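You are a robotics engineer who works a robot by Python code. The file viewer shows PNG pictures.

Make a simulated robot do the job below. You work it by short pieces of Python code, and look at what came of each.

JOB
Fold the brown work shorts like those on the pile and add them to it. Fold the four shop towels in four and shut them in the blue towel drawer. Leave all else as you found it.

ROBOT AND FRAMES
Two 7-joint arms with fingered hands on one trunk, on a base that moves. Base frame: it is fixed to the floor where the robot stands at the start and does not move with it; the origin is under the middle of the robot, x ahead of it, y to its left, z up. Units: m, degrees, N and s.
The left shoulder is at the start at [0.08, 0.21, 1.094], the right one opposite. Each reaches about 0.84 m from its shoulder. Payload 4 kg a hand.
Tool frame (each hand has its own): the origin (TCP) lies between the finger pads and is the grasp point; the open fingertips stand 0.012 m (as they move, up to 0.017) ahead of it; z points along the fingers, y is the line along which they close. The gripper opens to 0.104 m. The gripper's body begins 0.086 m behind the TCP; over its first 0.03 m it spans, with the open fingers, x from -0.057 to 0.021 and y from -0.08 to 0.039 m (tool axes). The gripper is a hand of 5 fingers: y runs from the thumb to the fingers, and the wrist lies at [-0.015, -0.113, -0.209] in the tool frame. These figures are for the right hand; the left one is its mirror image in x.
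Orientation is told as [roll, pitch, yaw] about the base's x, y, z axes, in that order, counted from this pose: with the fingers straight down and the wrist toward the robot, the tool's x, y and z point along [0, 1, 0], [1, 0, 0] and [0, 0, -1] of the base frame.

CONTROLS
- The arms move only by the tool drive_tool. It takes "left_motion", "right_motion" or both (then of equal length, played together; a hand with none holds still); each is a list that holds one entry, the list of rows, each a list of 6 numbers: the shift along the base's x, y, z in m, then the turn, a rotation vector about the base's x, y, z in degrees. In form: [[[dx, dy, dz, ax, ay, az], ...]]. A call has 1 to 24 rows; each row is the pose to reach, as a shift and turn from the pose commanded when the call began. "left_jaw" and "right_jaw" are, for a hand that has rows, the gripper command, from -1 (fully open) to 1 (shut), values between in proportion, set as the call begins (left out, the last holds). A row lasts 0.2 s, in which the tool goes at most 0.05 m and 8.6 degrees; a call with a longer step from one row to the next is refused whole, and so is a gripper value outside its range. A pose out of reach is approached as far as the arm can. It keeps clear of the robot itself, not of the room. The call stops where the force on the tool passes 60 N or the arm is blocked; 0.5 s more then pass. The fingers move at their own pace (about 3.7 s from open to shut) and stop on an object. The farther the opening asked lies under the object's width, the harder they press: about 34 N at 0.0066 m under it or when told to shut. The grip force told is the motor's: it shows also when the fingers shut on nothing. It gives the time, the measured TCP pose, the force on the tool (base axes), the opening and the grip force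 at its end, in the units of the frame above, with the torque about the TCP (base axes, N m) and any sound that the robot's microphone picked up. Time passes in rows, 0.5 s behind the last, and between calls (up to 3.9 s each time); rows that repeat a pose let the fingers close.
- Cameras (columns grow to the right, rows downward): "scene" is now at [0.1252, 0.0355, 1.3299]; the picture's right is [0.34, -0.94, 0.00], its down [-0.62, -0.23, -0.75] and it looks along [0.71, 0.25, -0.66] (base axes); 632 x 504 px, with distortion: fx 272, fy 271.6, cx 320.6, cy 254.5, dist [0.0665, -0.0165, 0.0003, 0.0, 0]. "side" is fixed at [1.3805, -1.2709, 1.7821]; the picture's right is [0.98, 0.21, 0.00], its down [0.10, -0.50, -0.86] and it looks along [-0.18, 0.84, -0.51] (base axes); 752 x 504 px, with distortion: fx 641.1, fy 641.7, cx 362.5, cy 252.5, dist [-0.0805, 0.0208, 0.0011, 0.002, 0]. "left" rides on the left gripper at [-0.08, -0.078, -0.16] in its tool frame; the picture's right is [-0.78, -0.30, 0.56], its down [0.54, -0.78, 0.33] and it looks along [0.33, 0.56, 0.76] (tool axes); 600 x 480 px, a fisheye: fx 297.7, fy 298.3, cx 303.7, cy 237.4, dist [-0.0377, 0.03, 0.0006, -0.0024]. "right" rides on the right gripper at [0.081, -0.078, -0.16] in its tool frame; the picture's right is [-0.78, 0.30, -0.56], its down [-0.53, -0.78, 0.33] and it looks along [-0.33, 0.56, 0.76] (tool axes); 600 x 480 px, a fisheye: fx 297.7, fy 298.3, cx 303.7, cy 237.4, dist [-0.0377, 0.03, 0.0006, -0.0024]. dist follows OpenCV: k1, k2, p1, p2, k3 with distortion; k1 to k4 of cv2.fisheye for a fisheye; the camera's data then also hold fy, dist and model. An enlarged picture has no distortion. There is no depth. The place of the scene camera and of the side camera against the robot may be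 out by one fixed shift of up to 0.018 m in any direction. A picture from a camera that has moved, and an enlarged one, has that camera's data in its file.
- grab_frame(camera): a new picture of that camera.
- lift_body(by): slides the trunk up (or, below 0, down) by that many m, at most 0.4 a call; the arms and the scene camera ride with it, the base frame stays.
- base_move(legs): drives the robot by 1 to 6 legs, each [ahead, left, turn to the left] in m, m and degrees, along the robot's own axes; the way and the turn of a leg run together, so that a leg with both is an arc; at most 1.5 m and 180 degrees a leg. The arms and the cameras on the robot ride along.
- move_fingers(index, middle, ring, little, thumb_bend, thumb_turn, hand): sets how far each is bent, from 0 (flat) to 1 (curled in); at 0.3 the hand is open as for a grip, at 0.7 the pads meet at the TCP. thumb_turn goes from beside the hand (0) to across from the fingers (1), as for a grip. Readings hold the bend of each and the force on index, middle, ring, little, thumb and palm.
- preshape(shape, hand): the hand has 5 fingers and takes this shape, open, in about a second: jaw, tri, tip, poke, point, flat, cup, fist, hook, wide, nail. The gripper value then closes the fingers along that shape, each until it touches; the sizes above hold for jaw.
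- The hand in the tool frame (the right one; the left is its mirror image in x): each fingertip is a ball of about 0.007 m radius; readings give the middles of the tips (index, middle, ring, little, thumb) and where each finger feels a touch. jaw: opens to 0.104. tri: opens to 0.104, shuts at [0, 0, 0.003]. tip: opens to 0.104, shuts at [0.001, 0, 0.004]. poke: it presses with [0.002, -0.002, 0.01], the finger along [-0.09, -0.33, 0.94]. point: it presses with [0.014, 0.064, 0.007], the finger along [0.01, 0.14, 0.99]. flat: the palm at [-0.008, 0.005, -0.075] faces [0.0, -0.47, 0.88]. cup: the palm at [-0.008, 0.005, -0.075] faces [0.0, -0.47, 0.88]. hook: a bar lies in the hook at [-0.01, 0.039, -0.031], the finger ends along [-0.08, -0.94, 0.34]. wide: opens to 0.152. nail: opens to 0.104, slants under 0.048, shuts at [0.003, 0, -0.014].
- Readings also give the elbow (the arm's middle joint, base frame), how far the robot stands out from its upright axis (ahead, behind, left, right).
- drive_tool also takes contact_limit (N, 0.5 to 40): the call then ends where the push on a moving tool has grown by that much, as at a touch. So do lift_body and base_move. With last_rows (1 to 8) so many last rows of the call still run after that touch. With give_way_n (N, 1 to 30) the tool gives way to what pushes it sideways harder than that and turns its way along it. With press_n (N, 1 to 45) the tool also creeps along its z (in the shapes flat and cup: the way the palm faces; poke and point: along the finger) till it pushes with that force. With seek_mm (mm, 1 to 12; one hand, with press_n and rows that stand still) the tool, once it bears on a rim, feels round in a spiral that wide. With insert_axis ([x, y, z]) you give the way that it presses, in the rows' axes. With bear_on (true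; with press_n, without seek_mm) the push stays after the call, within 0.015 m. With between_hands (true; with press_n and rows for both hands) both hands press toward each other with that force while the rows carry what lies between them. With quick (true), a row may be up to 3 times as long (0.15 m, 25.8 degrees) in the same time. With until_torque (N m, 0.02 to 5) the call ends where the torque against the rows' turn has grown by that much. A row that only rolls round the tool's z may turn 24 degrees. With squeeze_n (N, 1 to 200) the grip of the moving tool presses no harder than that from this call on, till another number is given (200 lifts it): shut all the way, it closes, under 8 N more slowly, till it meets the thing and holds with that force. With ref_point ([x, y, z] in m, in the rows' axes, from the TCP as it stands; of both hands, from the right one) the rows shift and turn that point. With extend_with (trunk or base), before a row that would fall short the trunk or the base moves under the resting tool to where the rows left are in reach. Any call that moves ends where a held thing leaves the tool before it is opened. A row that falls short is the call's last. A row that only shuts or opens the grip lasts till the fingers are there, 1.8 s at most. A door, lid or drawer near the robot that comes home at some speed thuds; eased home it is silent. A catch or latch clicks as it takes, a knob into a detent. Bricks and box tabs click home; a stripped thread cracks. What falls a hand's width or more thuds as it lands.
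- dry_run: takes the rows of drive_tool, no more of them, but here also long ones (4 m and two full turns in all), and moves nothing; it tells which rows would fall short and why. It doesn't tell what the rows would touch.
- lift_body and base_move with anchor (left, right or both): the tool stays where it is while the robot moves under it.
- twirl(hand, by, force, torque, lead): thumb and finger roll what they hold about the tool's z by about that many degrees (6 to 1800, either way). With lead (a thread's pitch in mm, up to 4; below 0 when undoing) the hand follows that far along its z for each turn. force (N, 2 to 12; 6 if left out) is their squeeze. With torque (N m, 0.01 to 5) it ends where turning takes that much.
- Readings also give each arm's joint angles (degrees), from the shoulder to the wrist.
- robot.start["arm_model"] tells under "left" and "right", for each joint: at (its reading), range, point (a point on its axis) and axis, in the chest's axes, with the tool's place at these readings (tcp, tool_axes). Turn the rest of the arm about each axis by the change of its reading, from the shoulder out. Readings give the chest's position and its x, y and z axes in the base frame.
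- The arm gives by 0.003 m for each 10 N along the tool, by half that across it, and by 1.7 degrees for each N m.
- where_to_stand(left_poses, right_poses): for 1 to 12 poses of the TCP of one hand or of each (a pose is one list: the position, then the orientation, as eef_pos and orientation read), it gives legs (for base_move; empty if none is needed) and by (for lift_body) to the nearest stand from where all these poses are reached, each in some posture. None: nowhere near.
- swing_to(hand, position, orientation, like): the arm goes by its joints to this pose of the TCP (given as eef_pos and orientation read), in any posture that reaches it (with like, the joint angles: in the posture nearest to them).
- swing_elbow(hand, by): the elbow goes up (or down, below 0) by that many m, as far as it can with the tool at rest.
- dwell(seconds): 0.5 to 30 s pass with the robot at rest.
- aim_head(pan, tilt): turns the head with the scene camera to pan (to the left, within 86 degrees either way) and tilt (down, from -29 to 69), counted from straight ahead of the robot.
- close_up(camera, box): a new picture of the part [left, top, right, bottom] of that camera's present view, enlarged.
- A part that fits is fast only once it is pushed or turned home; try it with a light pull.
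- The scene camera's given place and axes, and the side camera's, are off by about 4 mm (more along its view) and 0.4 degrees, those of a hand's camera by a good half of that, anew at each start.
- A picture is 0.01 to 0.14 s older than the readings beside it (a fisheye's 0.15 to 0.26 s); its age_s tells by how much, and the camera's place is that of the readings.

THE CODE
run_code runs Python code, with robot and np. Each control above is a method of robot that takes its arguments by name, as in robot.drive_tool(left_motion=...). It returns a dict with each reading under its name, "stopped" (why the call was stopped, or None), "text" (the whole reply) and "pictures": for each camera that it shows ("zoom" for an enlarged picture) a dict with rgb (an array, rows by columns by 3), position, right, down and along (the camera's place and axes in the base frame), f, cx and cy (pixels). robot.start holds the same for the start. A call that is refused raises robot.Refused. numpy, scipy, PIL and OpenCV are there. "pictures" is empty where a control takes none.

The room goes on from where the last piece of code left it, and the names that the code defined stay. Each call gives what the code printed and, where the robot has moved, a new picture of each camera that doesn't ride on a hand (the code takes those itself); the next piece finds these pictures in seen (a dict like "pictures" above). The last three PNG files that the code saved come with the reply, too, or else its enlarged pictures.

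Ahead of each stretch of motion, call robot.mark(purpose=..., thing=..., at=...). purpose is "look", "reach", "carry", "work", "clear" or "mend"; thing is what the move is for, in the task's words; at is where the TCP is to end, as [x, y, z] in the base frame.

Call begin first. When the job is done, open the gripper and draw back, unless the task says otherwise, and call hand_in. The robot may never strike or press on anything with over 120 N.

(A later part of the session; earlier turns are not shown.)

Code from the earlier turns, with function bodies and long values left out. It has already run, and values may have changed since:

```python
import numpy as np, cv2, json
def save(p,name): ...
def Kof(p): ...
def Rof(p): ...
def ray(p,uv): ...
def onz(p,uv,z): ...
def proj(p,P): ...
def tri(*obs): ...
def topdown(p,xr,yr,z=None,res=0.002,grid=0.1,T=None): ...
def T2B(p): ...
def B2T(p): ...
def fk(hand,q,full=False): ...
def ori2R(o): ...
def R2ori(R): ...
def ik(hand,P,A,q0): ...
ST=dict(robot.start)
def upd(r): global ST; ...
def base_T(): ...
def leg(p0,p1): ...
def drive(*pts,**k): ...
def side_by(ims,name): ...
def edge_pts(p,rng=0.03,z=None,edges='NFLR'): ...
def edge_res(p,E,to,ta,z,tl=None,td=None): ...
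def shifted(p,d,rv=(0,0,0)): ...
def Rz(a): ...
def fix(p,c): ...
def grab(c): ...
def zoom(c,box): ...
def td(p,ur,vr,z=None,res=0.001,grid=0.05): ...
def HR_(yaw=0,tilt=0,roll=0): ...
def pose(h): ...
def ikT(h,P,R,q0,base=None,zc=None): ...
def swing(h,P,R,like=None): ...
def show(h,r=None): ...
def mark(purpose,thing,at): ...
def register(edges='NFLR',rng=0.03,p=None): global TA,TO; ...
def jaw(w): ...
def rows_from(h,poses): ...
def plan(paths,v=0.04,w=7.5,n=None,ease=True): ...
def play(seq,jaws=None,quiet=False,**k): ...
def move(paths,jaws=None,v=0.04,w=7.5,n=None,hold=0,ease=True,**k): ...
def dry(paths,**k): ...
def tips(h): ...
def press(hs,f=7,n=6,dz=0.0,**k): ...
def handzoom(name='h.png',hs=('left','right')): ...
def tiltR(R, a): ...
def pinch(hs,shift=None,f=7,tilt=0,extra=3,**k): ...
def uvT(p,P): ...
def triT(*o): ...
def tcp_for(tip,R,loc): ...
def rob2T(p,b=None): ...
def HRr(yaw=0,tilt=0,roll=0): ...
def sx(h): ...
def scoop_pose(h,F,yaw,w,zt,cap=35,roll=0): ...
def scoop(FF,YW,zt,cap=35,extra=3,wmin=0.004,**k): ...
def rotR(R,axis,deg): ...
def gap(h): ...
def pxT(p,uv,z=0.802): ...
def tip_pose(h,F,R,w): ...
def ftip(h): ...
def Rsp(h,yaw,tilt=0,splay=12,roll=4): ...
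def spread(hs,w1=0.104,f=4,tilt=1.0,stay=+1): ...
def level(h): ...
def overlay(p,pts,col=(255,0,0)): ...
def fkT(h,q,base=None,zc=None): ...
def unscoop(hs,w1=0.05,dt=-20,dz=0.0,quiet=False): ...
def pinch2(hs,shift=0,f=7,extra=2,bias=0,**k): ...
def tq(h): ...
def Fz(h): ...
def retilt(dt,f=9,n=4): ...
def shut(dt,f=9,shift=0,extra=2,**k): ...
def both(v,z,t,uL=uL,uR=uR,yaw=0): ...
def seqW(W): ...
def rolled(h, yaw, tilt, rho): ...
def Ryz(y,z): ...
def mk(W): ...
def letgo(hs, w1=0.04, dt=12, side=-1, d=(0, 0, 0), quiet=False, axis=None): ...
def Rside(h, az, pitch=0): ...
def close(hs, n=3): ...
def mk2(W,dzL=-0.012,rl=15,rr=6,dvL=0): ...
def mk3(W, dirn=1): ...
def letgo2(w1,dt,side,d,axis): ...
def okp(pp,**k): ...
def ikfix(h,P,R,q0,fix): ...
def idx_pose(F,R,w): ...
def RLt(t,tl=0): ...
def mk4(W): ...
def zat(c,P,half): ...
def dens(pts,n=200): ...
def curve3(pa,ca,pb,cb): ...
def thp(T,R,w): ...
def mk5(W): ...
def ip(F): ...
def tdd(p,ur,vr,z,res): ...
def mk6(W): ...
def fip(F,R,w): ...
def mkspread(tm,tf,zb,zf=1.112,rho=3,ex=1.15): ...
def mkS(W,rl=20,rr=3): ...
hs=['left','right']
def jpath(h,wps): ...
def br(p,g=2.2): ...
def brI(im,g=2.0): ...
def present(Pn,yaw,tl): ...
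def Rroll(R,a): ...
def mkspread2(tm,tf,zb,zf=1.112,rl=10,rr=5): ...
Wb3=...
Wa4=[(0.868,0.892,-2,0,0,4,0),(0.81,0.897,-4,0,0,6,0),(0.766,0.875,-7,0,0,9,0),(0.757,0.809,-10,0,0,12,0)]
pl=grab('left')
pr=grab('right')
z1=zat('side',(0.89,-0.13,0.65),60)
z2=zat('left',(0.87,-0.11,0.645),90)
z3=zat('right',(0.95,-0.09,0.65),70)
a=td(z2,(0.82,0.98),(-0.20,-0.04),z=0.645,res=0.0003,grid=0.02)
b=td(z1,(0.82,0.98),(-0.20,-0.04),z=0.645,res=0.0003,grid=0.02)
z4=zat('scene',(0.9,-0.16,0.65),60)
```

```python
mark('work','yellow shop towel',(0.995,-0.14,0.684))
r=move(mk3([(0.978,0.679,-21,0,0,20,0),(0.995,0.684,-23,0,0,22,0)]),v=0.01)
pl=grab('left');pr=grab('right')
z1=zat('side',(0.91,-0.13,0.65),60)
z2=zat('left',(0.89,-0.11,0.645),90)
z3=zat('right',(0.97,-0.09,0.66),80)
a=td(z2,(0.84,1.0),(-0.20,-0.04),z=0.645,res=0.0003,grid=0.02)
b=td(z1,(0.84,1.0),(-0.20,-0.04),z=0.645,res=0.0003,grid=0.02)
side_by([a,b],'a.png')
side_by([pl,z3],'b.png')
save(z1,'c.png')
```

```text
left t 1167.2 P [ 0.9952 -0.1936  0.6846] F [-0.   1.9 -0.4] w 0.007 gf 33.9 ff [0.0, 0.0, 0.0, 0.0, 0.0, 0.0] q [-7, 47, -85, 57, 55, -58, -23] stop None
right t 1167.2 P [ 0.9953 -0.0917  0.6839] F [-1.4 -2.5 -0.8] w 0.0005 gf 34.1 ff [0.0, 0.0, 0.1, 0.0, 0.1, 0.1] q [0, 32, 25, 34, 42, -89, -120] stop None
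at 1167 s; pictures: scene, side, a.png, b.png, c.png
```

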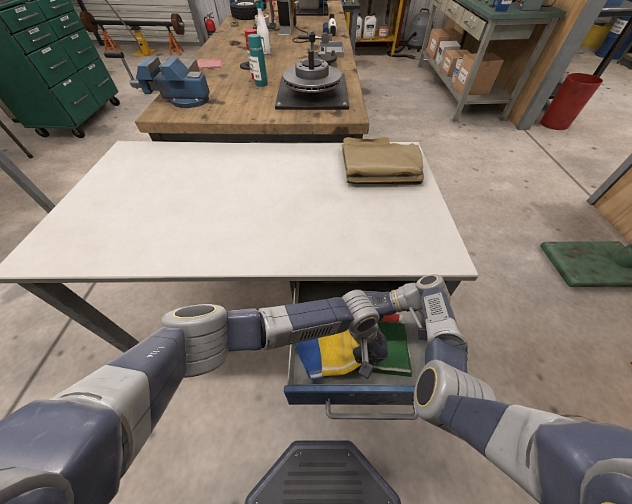

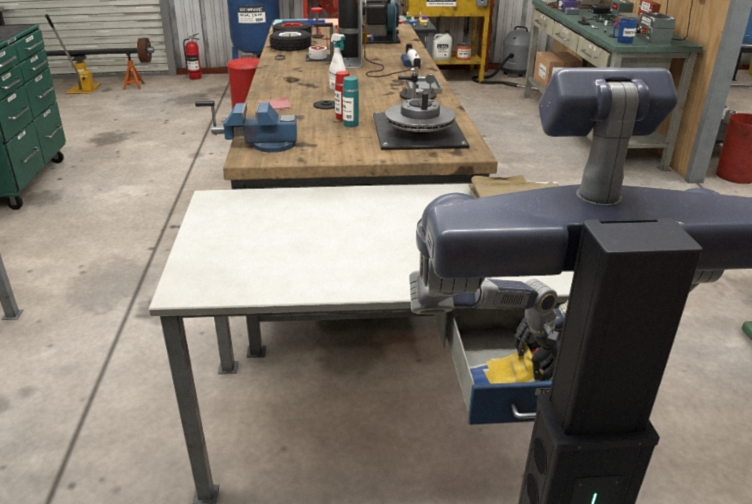

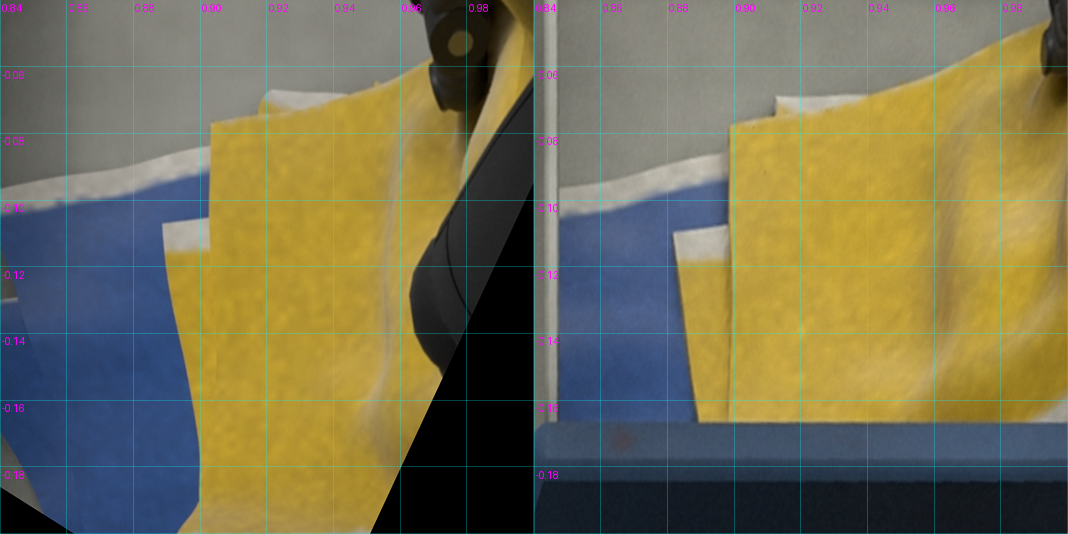

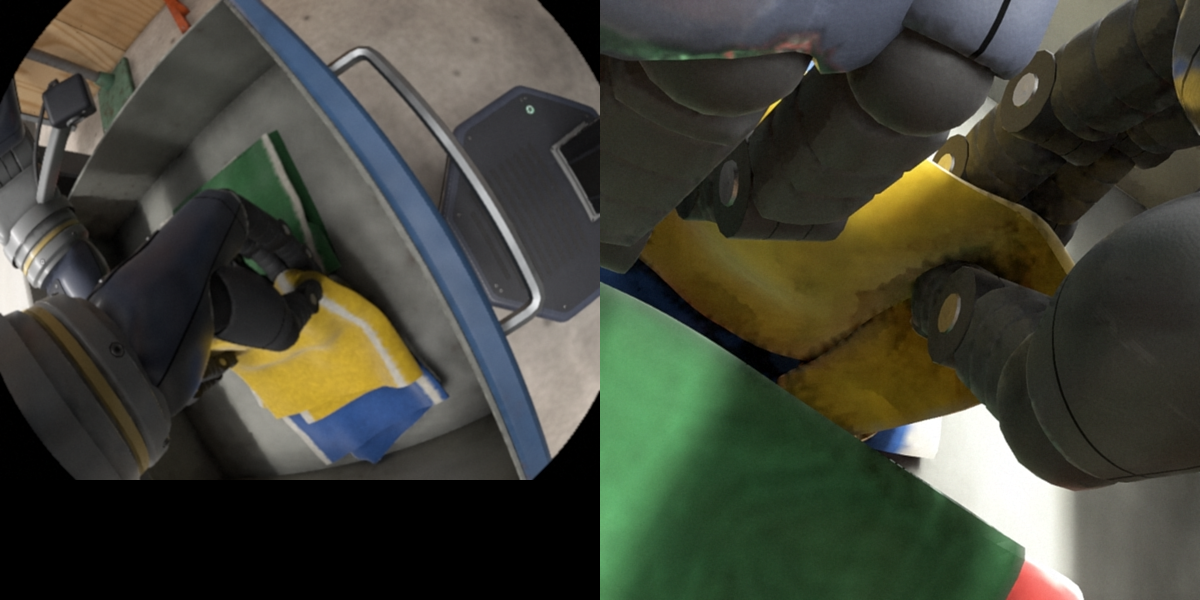

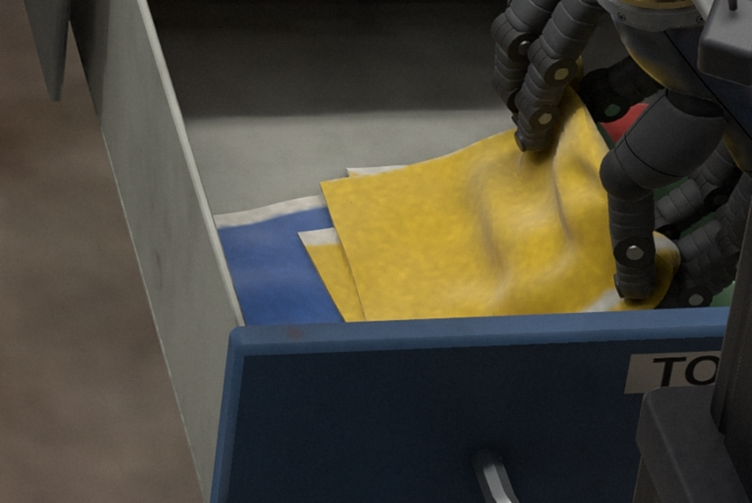

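```python
import inspect
z2=zat('left',(0.94,-0.068,0.645),45)
z3=zat('right',(0.97,-0.075,0.655),55)
z1=zat('side',(0.95,-0.07,0.655),32)
side_by([br(z2,0.7),br(z3,0.55)],'a.png')
save(z1,'b.png')
z4=zat('scene',(0.94,-0.14,0.655),55)
save(z4,'c.png')
```

```text
at 1167 s; pictures: a.png, b.png, c.png
```

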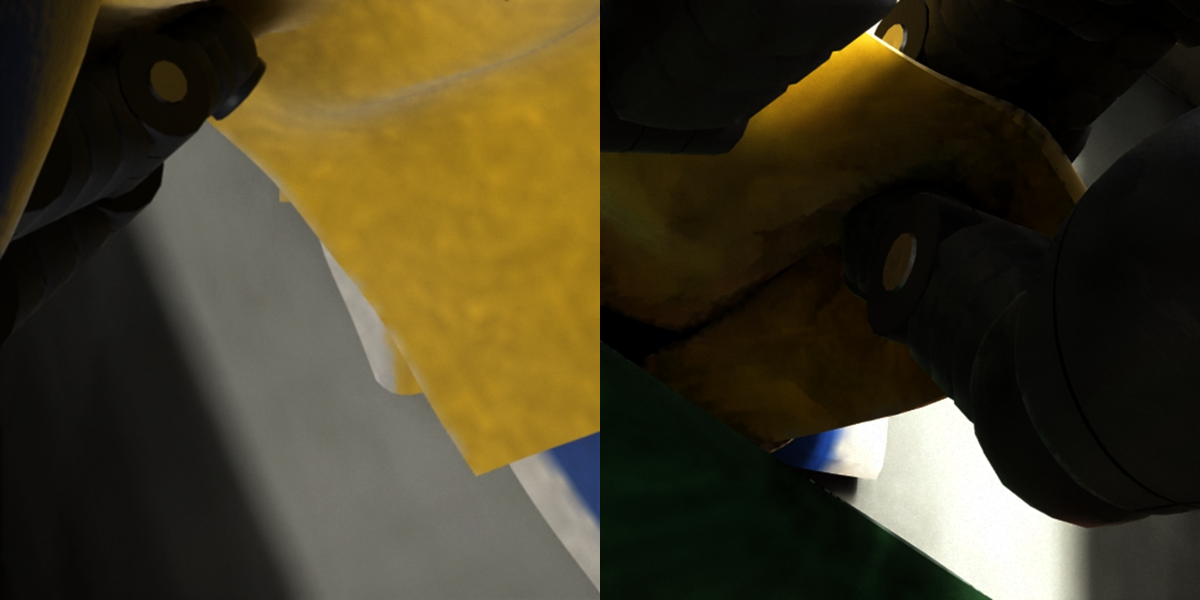

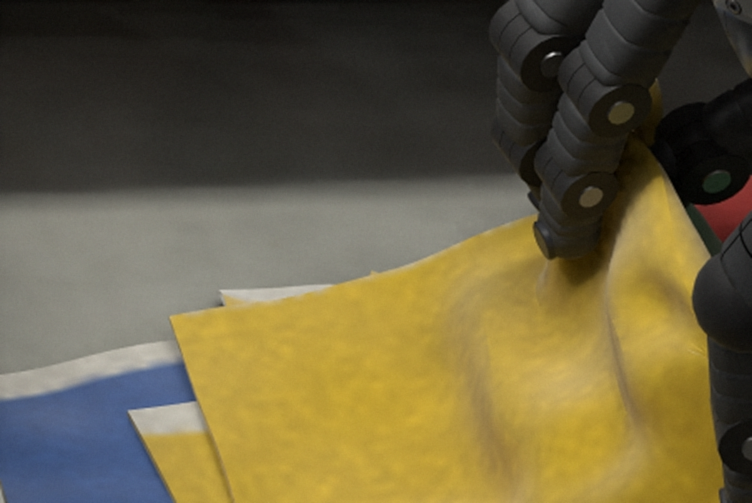

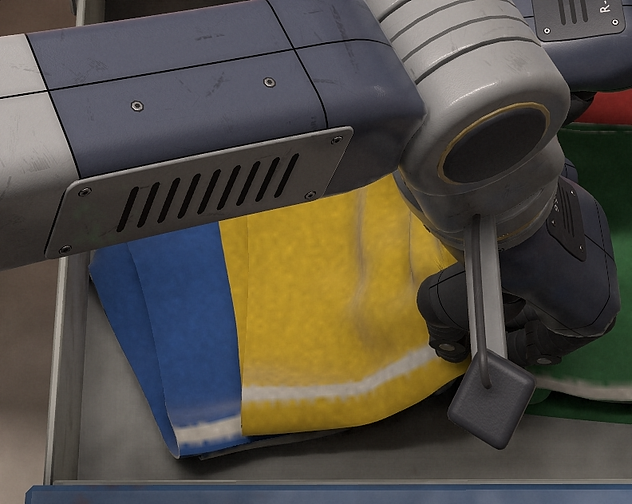

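```python
z3=zat('right',(0.97,-0.075,0.655),60)
z5=zat('right',(0.97,-0.1,0.655),110)
side_by([br(z3,2.0),br(z5,2.0)],'a.png')
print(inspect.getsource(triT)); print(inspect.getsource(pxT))
print(triT([(z2,(280,202)),(z1,(372,271))]) if True else 0)
```

```text
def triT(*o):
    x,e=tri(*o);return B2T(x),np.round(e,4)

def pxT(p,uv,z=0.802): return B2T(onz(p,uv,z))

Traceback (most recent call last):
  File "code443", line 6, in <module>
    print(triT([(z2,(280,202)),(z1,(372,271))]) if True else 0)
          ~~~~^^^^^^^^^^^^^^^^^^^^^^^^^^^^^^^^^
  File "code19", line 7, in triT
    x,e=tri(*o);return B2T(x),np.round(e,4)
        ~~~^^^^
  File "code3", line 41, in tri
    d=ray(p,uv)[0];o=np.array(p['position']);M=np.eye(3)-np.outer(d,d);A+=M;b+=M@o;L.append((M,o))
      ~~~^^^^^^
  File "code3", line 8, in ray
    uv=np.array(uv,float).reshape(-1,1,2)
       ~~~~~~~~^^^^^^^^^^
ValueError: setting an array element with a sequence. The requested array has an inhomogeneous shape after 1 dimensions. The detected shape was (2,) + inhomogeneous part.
at 1167 s; pictures: a.png
```

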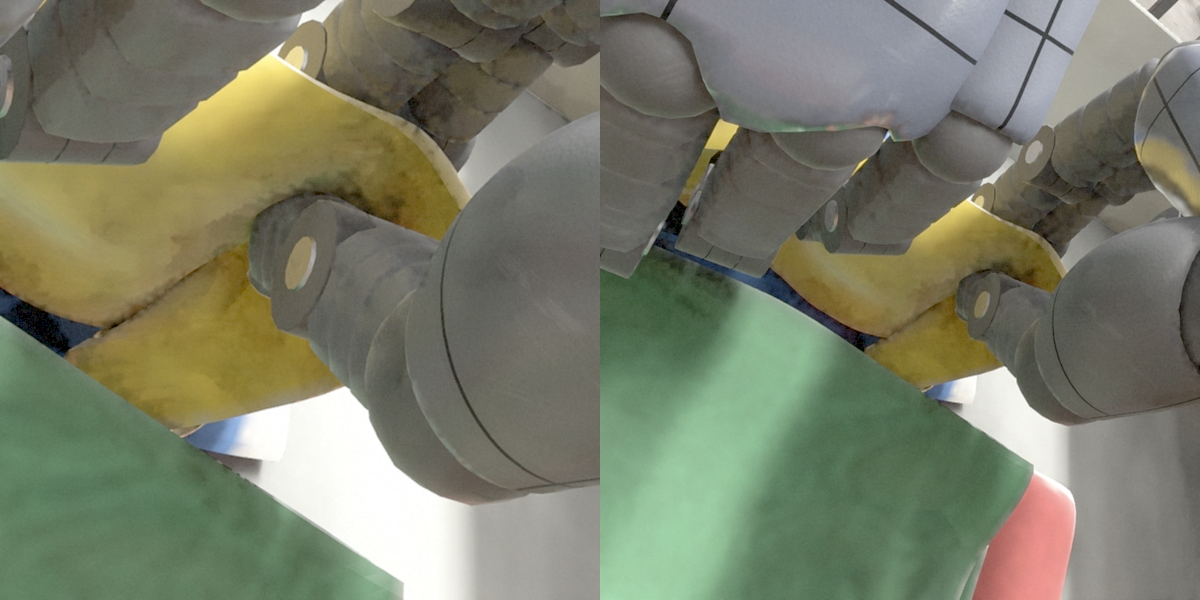

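```python
print(triT(z2,(280,202),z1,(372,271)) if False else '')
pr=grab('right');P,R=pose('right')
def rayT(p,uv):
    o=np.array(p['position']);d=ray(p,uv)[0]
    return B2T(o),B2T(o+d)-B2T(o)
def retarget(p,uv,P,R,P2,R2):
    o,d=rayT(p,uv)
    return P2+R2@(R.T@(o-P)),R2@(R.T@d)
for name,uv,P2,R2 in [('hang1',(252,352),np.array((0.9043,-0.0917,0.86)),HR_(90,2)),('hang2',(254,361),np.array((0.7568,-0.0919,0.8082)),HR_(90,12))]:
    o,d=retarget(pr,uv,P,R,P2,R2)
    print(name,'cam',np.round(o-P2,3),np.round(d,3))
    for t in (0.22,0.24,0.26,0.28,0.30,0.32): print('   ',np.round(o+t*d-P2,3))
```

```text
hang1 cam [ 0.084 -0.081  0.157] [-0.196  0.375 -0.906]
    [ 0.041  0.002 -0.042]
    [ 0.037  0.009 -0.061]
    [ 0.033  0.017 -0.079]
    [ 0.029  0.024 -0.097]
    [ 0.025  0.032 -0.115]
    [ 0.021  0.039 -0.133]
hang2 cam [ 0.11  -0.081  0.14 ] [-0.324  0.392 -0.861]
    [ 0.038  0.005 -0.049]
    [ 0.032  0.013 -0.067]
    [ 0.026  0.021 -0.084]
    [ 0.019  0.029 -0.101]
    [ 0.013  0.037 -0.118]
    [ 0.006  0.045 -0.136]
at 1167 s; pictures: none, as the robot has not moved
```

```python
Wc=[(0.975,0.73,-16,0,0,16,0),(0.975,0.785,-10,0,0,10,0),(1.02,0.815,-6,0,0,6,0),(1.06,0.808,-4,0,0,4,0)]
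Wd=[(1.028,0.779,-2,0,0,2,0),(0.99,0.763,0,0,0,0,0),(0.955,0.742,0,0,0,0,0),(0.925,0.712,-1,0,0,0,0),(0.90,0.682,-3,0,0,0,0),(0.888,0.668,-4,0,0,0,0)]
pp=mk3(Wc+Wd)
for h in hs:
    print(h,[ (j['range']) for j in robot.start['arm_model'][h]['joints']] if 'joints' in robot.start['arm_model'][h] else '')
    try: print(jpath(h,pp[h]))
    except Exception as e: print('err',e)
a={h+'_motion':[rows_from(h,pp[h])] for h in hs}
print(robot.dry_run(**a)['text'])
```

```text
left 
(array([[ -7.4,  46.6, -84.7,  56.8,  55.4, -58.3, -23.3],
       [ -1. ,  46. , -86. ,  63. ,  55. , -59. , -24. ],
       [  8. ,  46. , -87. ,  74. ,  56. , -61. , -25. ],
       [ 13. ,  47. , -86. ,  81. ,  58. , -63. , -25. ],
       [ 10. ,  49. , -83. ,  83. ,  60. , -63. , -23. ],
       [  3. ,  50. , -80. ,  78. ,  61. , -60. , -22. ],
       [  2. ,  48. , -80. ,  75. ,  61. , -56. , -25. ],
       [ 12. ,  43. , -84. ,  78. ,  61. , -53. , -31. ],
       [ 22. ,  40. , -88. ,  80. ,  63. , -52. , -39. ],
       [ 30. ,  38. , -92. ,  79. ,  64. , -52. , -45. ],
       [ 34. ,  36. , -95. ,  76. ,  65. , -50. , -51. ],
       [ 37. ,  35. , -97. ,  73. ,  66. , -49. , -55. ],
       [ 37. ,  35. , -98. ,  72. ,  66. , -49. , -57. ]]), array([0., 0.]))
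right 
(array([[   0. ,   31.6,   24.9,   34.5,   41.8,  -88.9, -119.8],
       [  -4. ,   29. ,   24. ,   42. ,   42. ,  -90. , -114. ],
       [  -9. ,   27. ,   23. ,   56. ,   41. ,  -93. , -103. ],
       [ -11. ,   27. ,   21. ,   66. ,   38. ,  -97. ,  -95. ],
       [  -9. ,   28. ,   21. ,   72. ,   35. , -103. ,  -92. ],
       [  -5. ,   29. ,   21. ,   72. ,   33. , -107. ,  -95. ],
       [  -4. ,   28. ,   20. ,   70. ,   30. , -105. ,  -97. ],
       [  -9. ,   27. ,   19. ,   69. ,   30. ,  -99. ,  -94. ],
       [ -13. ,   26. ,   18. ,   66. ,   29. ,  -93. ,  -91. ],
       [ -17. ,   26. ,   17. ,   62. ,   30. ,  -86. ,  -90. ],
       [ -20. ,   27. ,   16. ,   55. ,   30. ,  -79. ,  -90. ],
       [ -21. ,   29. ,   16. ,   47. ,   30. ,  -73. ,  -91. ],
       [ -22. ,   30. ,   16. ,   44. ,   31. ,  -70. ,  -92. ]]), array([0., 0.]))
every row is in reach
left fingertips at the last pose, as now bent (base frame): [[1.461, -0.006, 0.661], [1.454, 0.009, 0.661], [1.444, 0.023, 0.666], [1.441, 0.038, 0.68], [1.449, -0.008, 0.67]]
right fingertips at the last pose, as now bent (base frame): [[1.406, 0.08, 0.662], [1.404, 0.095, 0.663], [1.406, 0.119, 0.667], [1.399, 0.132, 0.679], [1.415, 0.089, 0.668]]
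at 1167 s; pictures: scene, side
```

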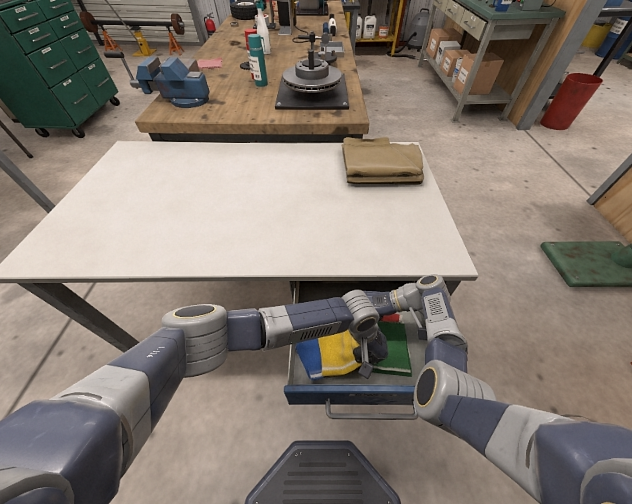

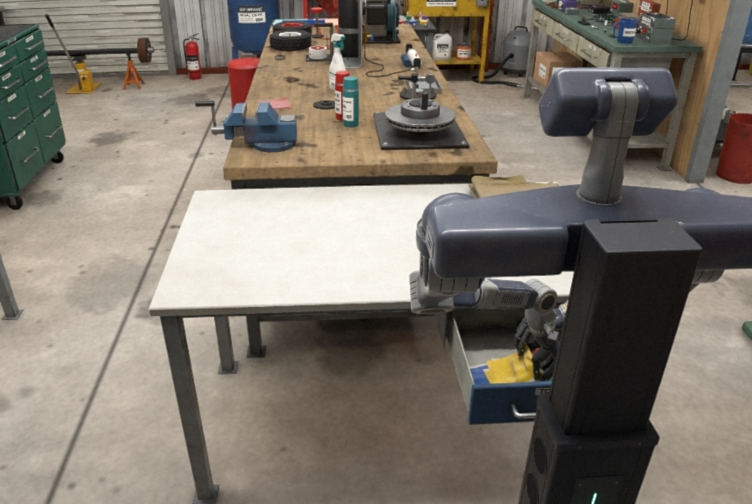

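```python
mark('mend','yellow shop towel',(1.06,-0.14,0.808))
r=move(mk3(Wc),v=0.025)
pl=grab('left');pr=grab('right')
side_by([pl,pr],'a.png')
z1=zat('side',(1.0,-0.14,0.73),70)
z2=zat('scene',(1.03,-0.14,0.73),100)
save(z1,'b.png');save(z2,'c.png')
```

```text
left t 1169.6 P [ 1.0599 -0.1944  0.8076] F [-0.3  2.4 -1. ] w 0.007 gf 34.2 ff [0.0, 0.0, 0.0, 0.0, 0.0, 0.0] q [0, 50, -79, 75, 60, -58, -22] stop None
right t 1169.6 P [ 1.0605 -0.0923  0.8081] F [-0.1 -1.2 -0.2] w 0.0005 gf 33.9 ff [0.0, 0.1, 0.0, 0.0, 0.0, 0.0] q [-3, 29, 22, 72, 31, -108, -98] stop None
at 1170 s; pictures: scene, side, a.png, b.png, c.png
```

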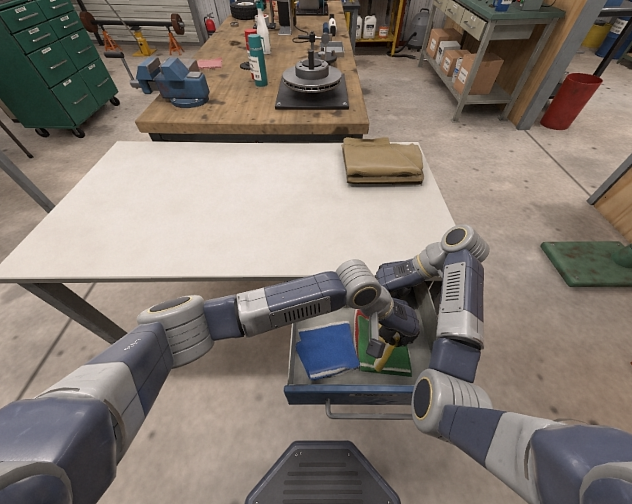

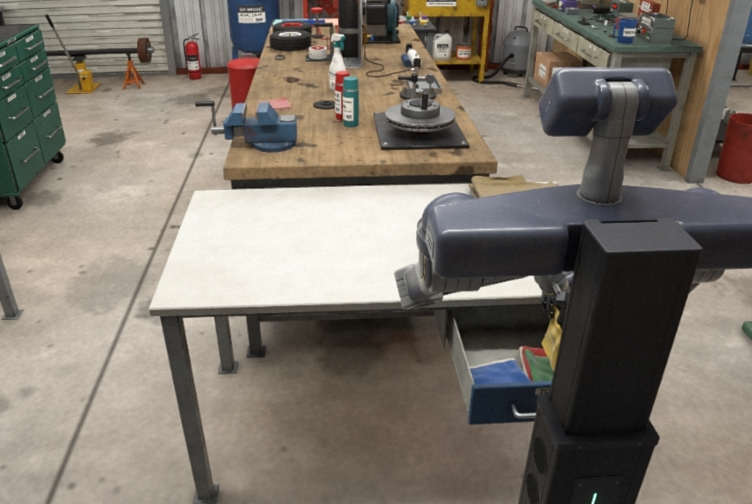

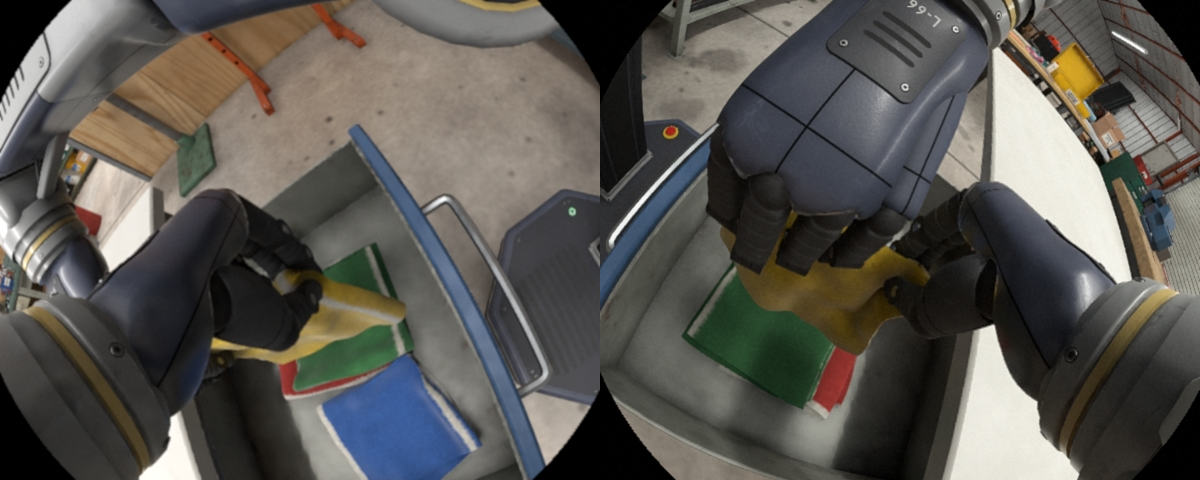

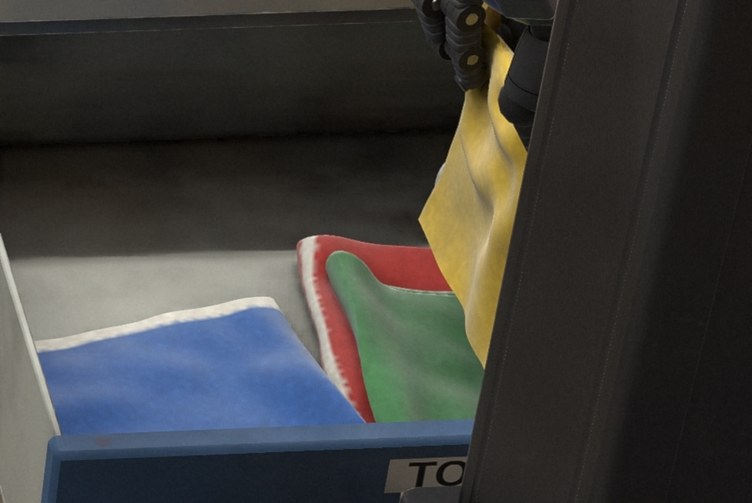

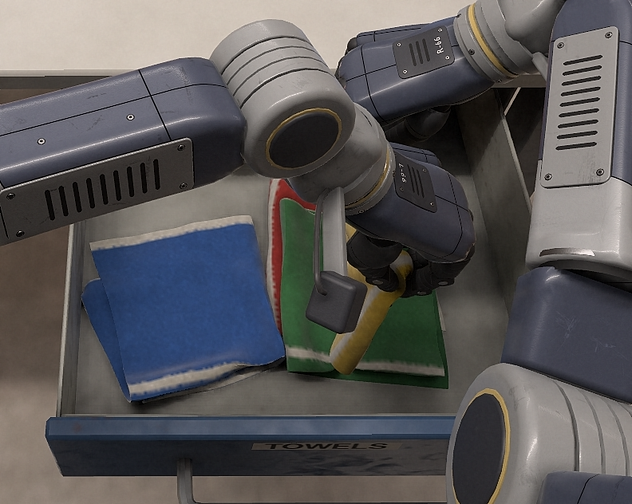

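```python
print('near tip',triT((pl,(404,312)),(z2,(342,371))))
zl=zat('left',(1.04,-0.16,0.70),130)
save(zl,'a.png')
print('green near-left corner',triT((pl,(410,345)),(z2,(288,371))))
print('far corner left tail',triT((pl,(283,364)),(z1,(418,219))))
```

```text
near tip (array([ 1.0362, -0.2278,  0.7161]), array([0.0031, 0.0031]))
green near-left corner (array([ 1.0095, -0.1984,  0.6175]), array([0.0004, 0.0004]))
far corner left tail (array([ 1.0428, -0.0798,  0.7013]), array([0.0004, 0.0004]))
at 1170 s; pictures: a.png
```

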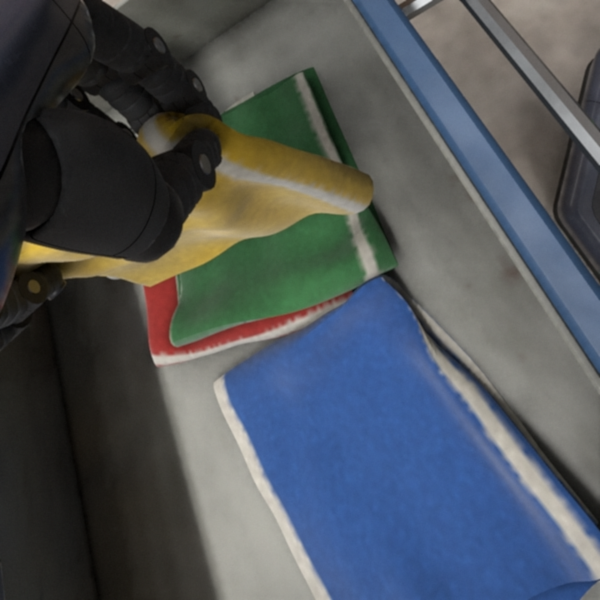

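```python
print('green far-left',triT((zl,(173,343)),(z1,(334,253))))
print('red far-left',triT((zl,(157,363)),(z1,(303,238))))
print('blue far-right',triT((zl,(217,378)),(z1,(272,298))))
print('tail far',triT((zl,(147,287)),(z1,(418,219))))
print('tail mid',triT((zl,(243,240)),(z1,(466,308))))
print('near tip',triT((zl,(352,214)),(z2,(333,366))),triT((zl,(373,180)),(z2,(351,372))))
print('green NL',pxT(zl,(378,278),0.655),pxT(z2,(288,362),0.655),'blue NR',pxT(zl,(385,279),0.645),pxT(z2,(285,357),0.645))
```

```text
green far-left (array([ 1.0123, -0.0545,  0.6601]), array([0.0002, 0.0002]))
red far-left (array([ 1.0053, -0.0281,  0.6484]), array([0.0005, 0.0005]))
blue far-right (array([ 0.9825, -0.0613,  0.6354]), array([0.0019, 0.0019]))
tail far (array([ 1.0449, -0.0736,  0.6966]), array([0.0008, 0.0008]))
tail mid (array([ 1.0439, -0.1498,  0.7022]), array([0.0016, 0.0016]))
near tip (array([ 1.0415, -0.2008,  0.6466]), array([0.0048, 0.0048])) (array([ 1.0371, -0.2363,  0.7413]), array([0.004, 0.004]))
green NL [ 1.0002 -0.1965  0.655 ] [ 1.0054 -0.2026  0.655 ] blue NR [ 0.9986 -0.1974  0.645 ] [ 1.0046 -0.1952  0.645 ]
at 1170 s; pictures: none, as the robot has not moved
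```

```python
mark('carry','yellow shop towel',(0.889,-0.14,0.665))
Wd=[(1.06,0.775,-2,0,0,2,0),(1.045,0.759,0,0,0,0,0),(1.012,0.751,2,0,0,-2,0),(0.98,0.741,3,0,0,-3,0),(0.947,0.722,2,0,0,-3,0),(0.92,0.697,0,0,0,-2,0),(0.901,0.676,-2,0,0,-1,0),(0.889,0.665,-3,0,0,0,0)]
print(okp(mk3(Wd),v=0.015))
r=move(mk3(Wd),v=0.015)
pl=grab('left');pr=grab('right')
side_by([pl,pr],'a.png')
z1=zat('side',(0.93,-0.13,0.66),60)
z2=zat('scene',(0.95,-0.14,0.65),70)
z3=zat('right',(0.96,-0.10,0.655),120)
side_by([z1,z2],'b.png');save(z3,'c.png')
```

```text
(True, 'every row is in reach')
left t 1174.2 P [ 0.8879 -0.1942  0.6644] F [-0.4  3.7 -0.7] w 0.007 gf 33.9 ff [0.0, 0.0, 0.0, 0.1, 0.1, 0.0] q [40, 33, -98, 72, 65, -49, -60] stop None
right t 1174.2 P [ 0.8878 -0.0921  0.6645] F [-2.3 -2.8 -1.4] w 0.0005 gf 33.8 ff [0.0, 0.1, 0.0, 0.0, 0.0, 0.0] q [-23, 30, 17, 43, 30, -70, -92] stop None
at 1174 s; pictures: scene, side, a.png, b.png, c.png
```

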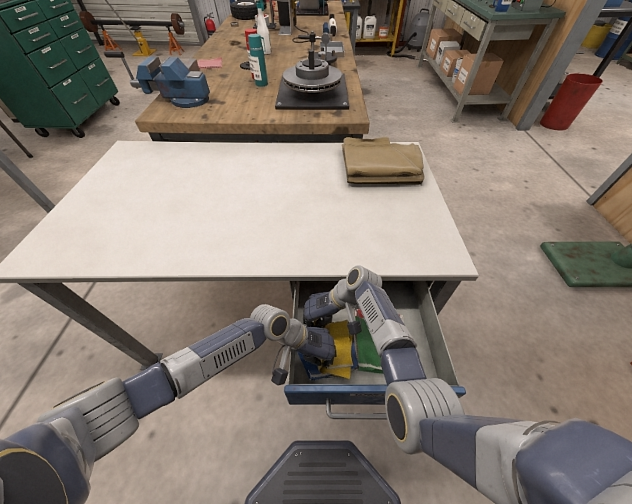

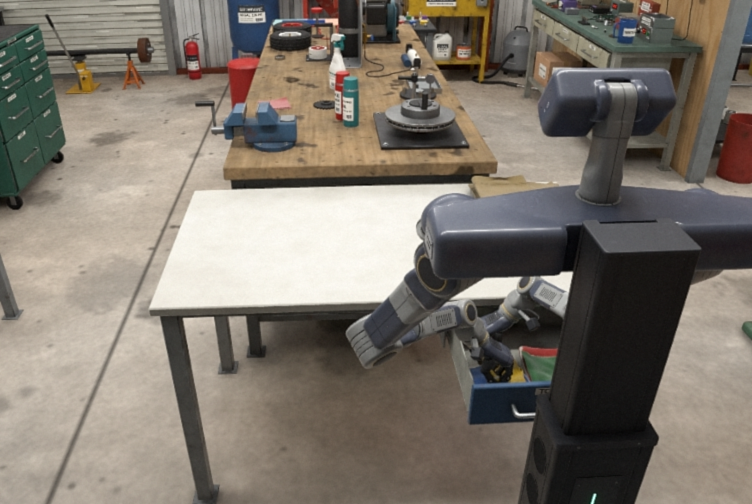

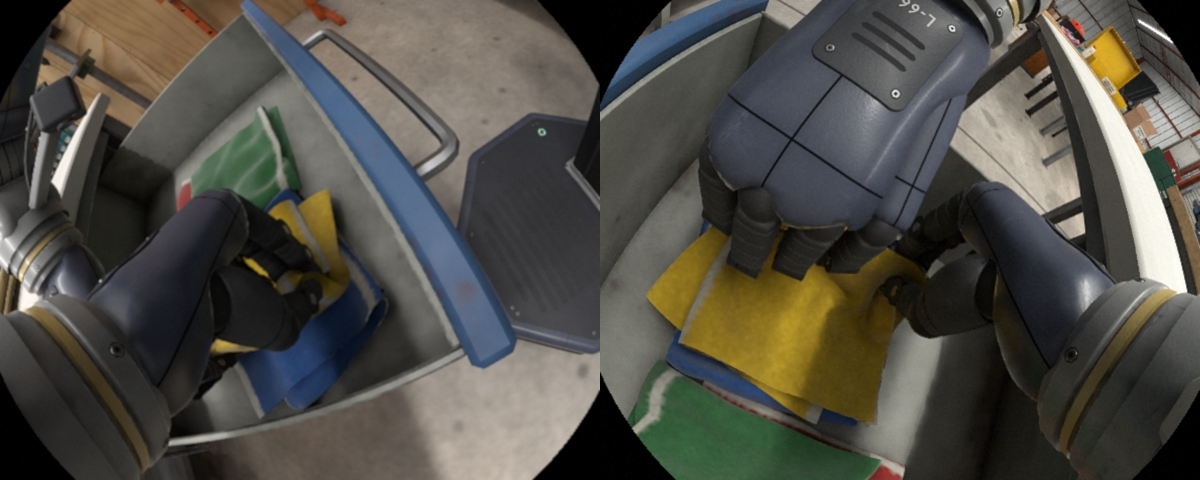

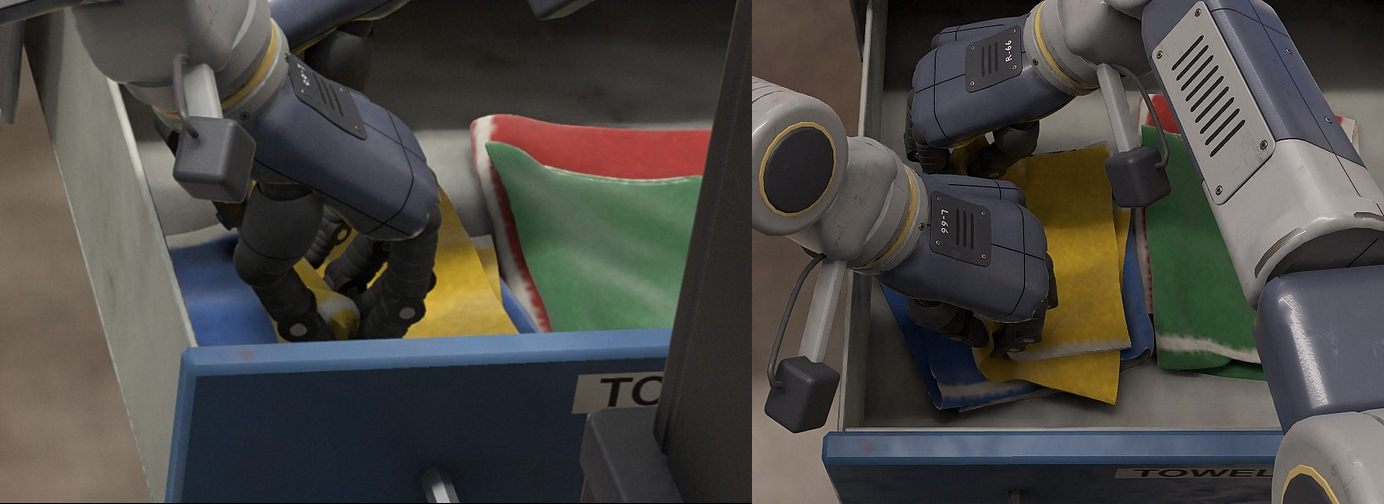

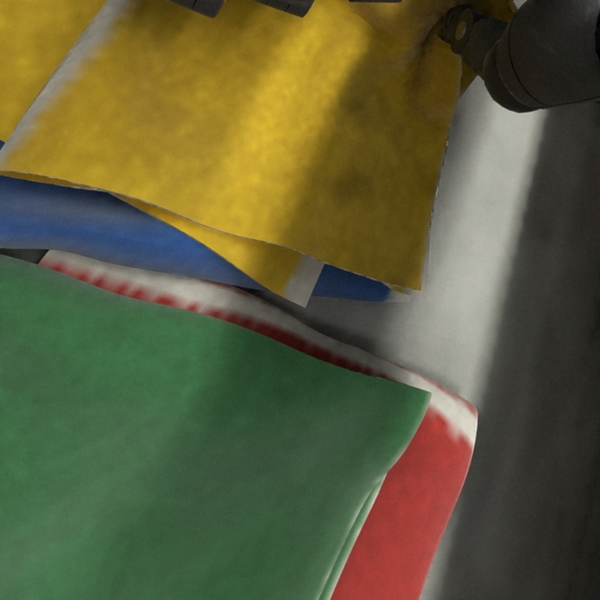

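```python
z3=zat('right',(0.96,-0.11,0.655),150)
a=td(z3,(0.88,1.06),(-0.24,-0.03),z=0.648,res=0.0004,grid=0.02)
b=td(z2,(0.82,1.18),(-0.26,-0.02),z=0.648,res=0.0005,grid=0.02)
side_by([a,b],'a.png')
z6=zat('right',(0.975,-0.07,0.648),45)
save(z6,'b.png')
print(tips('left'),tips('right'))
```

```text
[[ 0.9027 -0.1994  0.6588]
 [ 0.9001 -0.182   0.6581]
 [ 0.8947 -0.1663  0.6629]
 [ 0.8958 -0.1516  0.6768]
 [ 0.8889 -0.1973  0.6674]] [[ 0.8765 -0.1011  0.6577]
 [ 0.879  -0.0867  0.6591]
 [ 0.8876 -0.0641  0.6642]
 [ 0.8857 -0.0491  0.6765]
 [ 0.8874 -0.0949  0.6651]]
at 1174 s; pictures: a.png, b.png
```

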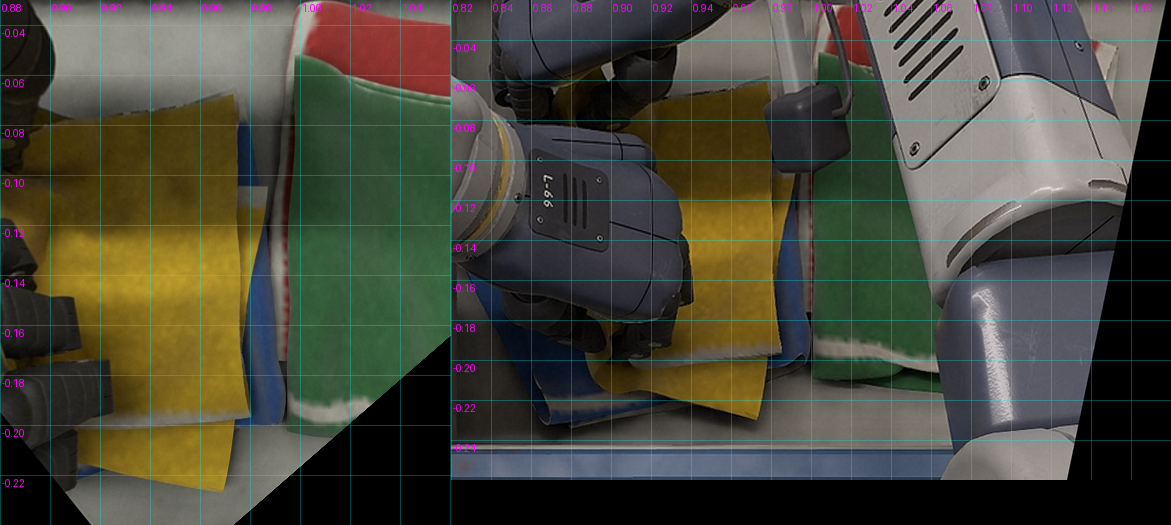

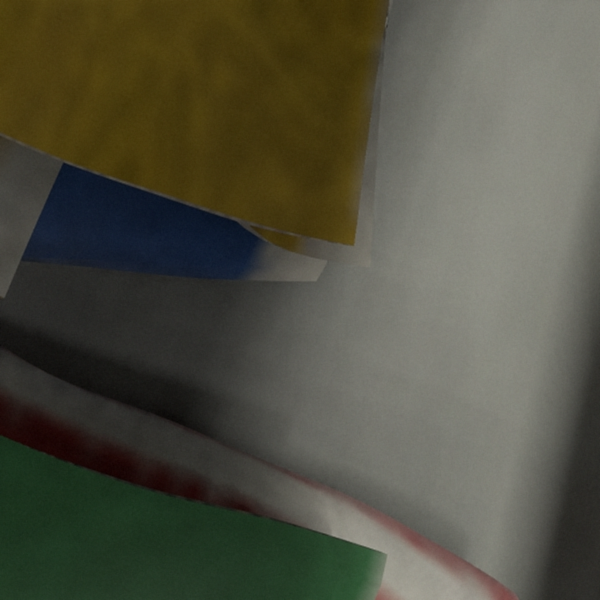

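```python
mark('clear','yellow shop towel',(0.90,-0.14,0.80))
PL,RL=pose('left');PR,RR=pose('right')
def rel(P,R,tl,yaw):
    L=[]
    for du,dz in [(0,0),(-0.001,0.001),(-0.002,0.002),(-0.003,0.004),(-0.003,0.008),(-0.002,0.016),(0,0.028),(0.002,0.044),(0.004,0.062),(0.006,0.078)]:
        L.append((P+np.array([du,0,dz]),R))
    return L
seq={'left':rel(PL,RL,0,0),'right':rel(PR,RR,0,0)}
r=play(seq,{'left':0.03,'right':0.03})
pl=grab('left');pr=grab('right')
side_by([pl,pr],'a.png')
z1=zat('side',(0.91,-0.13,0.66),55)
z2=zat('scene',(0.93,-0.14,0.65),60)
side_by([z1,z2],'b.png')
```

```text
left t 1177.9 P [ 0.8939 -0.1945  0.7432] F [-0.6  1.8  0. ] w 0.0302 gf 0.0 ff [0.1, 0.1, 0.0, 0.0, 0.0, 0.0] q [42, 38, -97, 86, 63, -57, -47] stop None
right t 1177.9 P [ 0.8937 -0.0915  0.7422] F [ 0.   0.  -0.9] w 0.0307 gf 0.0 ff [0.0, 0.0, 0.1, 0.0, 0.1, 0.1] q [-24, 29, 16, 61, 29, -83, -83] stop None
at 1178 s; pictures: scene, side, a.png, b.png
```

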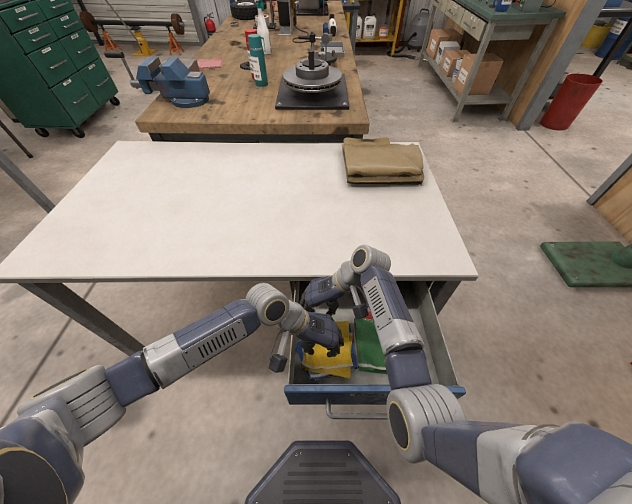

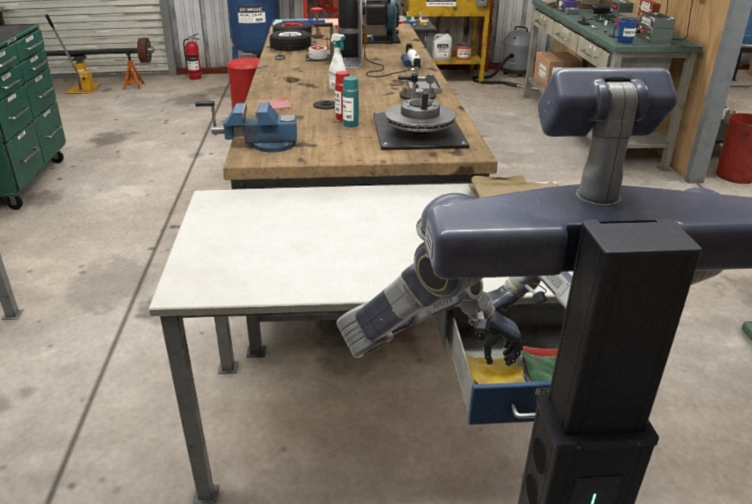

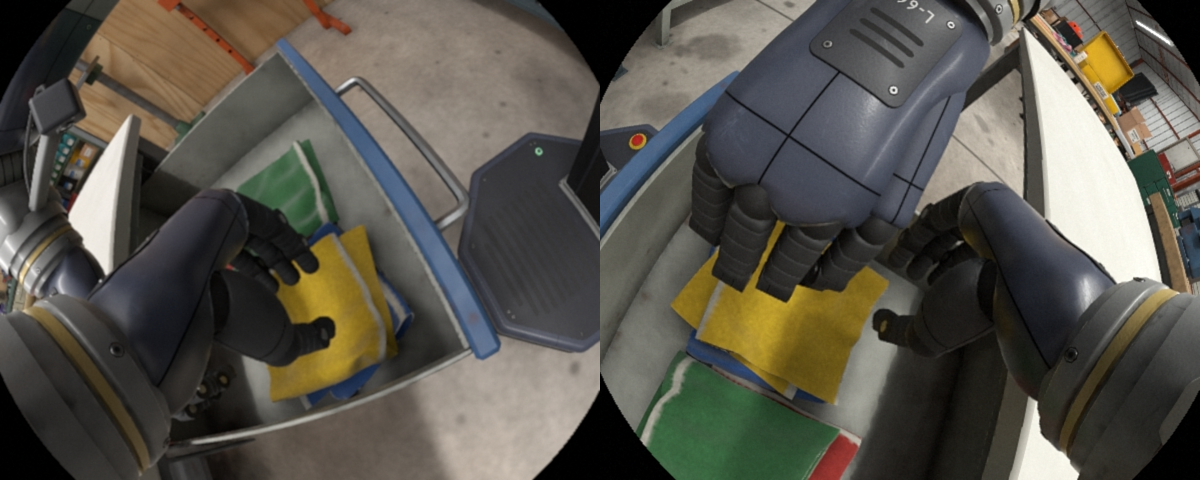

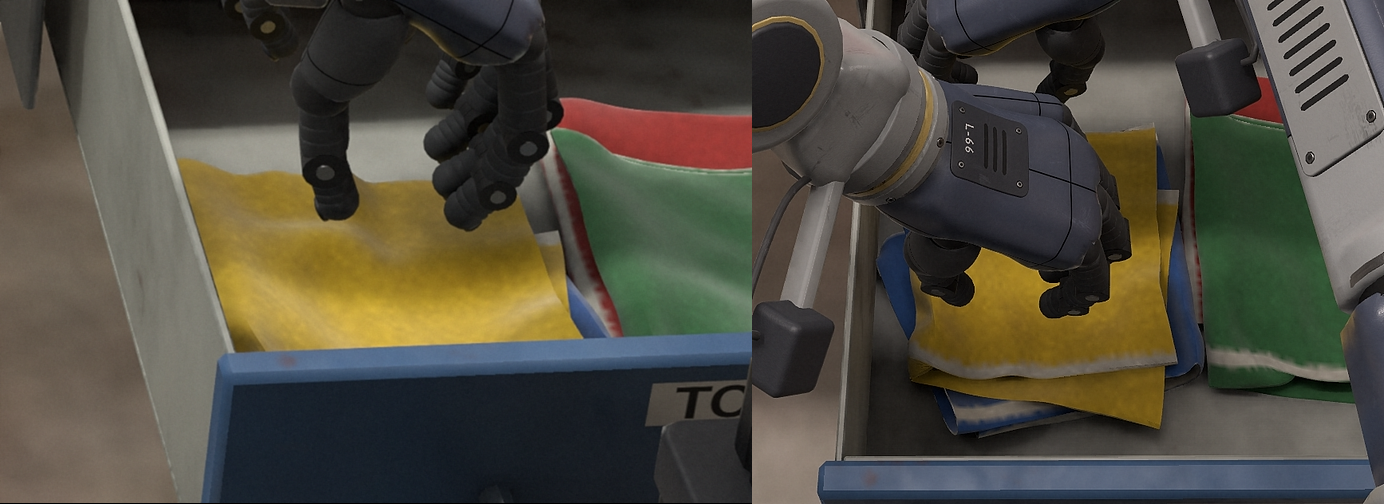

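```python
print(base_T(), ST.get('chest position'), [k for k in ST.keys()])
for yaw,tl in [(15,8),(25,8),(35,8),(0,8)]:
    wps=[((0.92,-0.095,0.80),HR_(85,3)),((1.0,-0.16,0.84),HR_(60,5)),((1.04,-0.27,0.83),HR_(max(yaw,35),tl)),((1.04,-0.365,0.79),HR_(yaw,tl)),((1.03,-0.375,0.72),HR_(yaw,tl)),((1.02,-0.37,0.668),HR_(yaw,tl)),((1.02,-0.22,0.668),HR_(yaw,tl)),((1.02,-0.07,0.668),HR_(yaw,tl))]
    Q,E=jpath('right',wps)
    print(yaw,tl,E,'maxstep',np.abs(np.diff(Q,axis=0)).max(),Q.min(0),Q.max(0),okp({'right':wps}))
```

```text
[ 0.8971 -0.5658 90.0739] [1.5716, -0.3542, 1.214] ['stopped', 'text', 't', 'left_eef_pos', 'left_orientation', 'left_contact_force', 'left_torque', 'left_gripper_width', 'left_gripper_force', 'left_shape', 'left_bend', 'left_finger forces', 'left_fingertips', 'left_joint angles', 'left_elbow', 'right_eef_pos', 'right_orientation', 'right_contact_force', 'right_torque', 'right_gripper_width', 'right_gripper_force', 'right_shape', 'right_bend', 'right_finger forces', 'right_fingertips', 'right_joint angles', 'right_elbow', 'trunk travel left (down, up)', 'robot x, y, heading', 'stands out', 'chest position', 'chest axes', 'head pan, tilt', 'pictures', 'arm_model', 'cut short', 'taken', "left joints allow a turn about the tool's z of", "right joints allow a turn about the tool's z of", 'left_mean force', 'right_mean force', 'right_touch', 'left_touch']
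15 8 [0. 0.] maxstep 50.0 [-23.7 -64.   -8.   60.7 -15.  -93.  -83.4] [  1.   28.7  25.  131.   38.   -6.    9. ] (True, 'every row is in reach')
25 8 [0. 0.] maxstep 13.0 [-23.7 -63.   -3.   60.7  27.  -93.  -83.4] [ -1.   28.7  25.  131.   41.  -10.  -38. ] (True, 'every row is in reach')
35 8 [0. 0.] maxstep 13.0 [-23.7 -60.    2.   60.7  28.7 -93.  -83.4] [-11.   28.7  25.  131.   54.  -15.  -42. ] (True, 'every row is in reach')
0 8 [0. 0.] maxstep 71.0 [-23.7 -64.  -16.   60.7 -73.  -93.  -83.4] [ 13.   28.7  25.  132.   38.   -4.   61. ] (False, "right hand would fall short: row 16 (row 16: the arm would meet the robot's body; short by 0.03 m and 0.0 degrees; another posture of the arm reaches the last pose; with extend_with the robot looks for a place from which the rows ")
at 1178 s; pictures: scene, side
```

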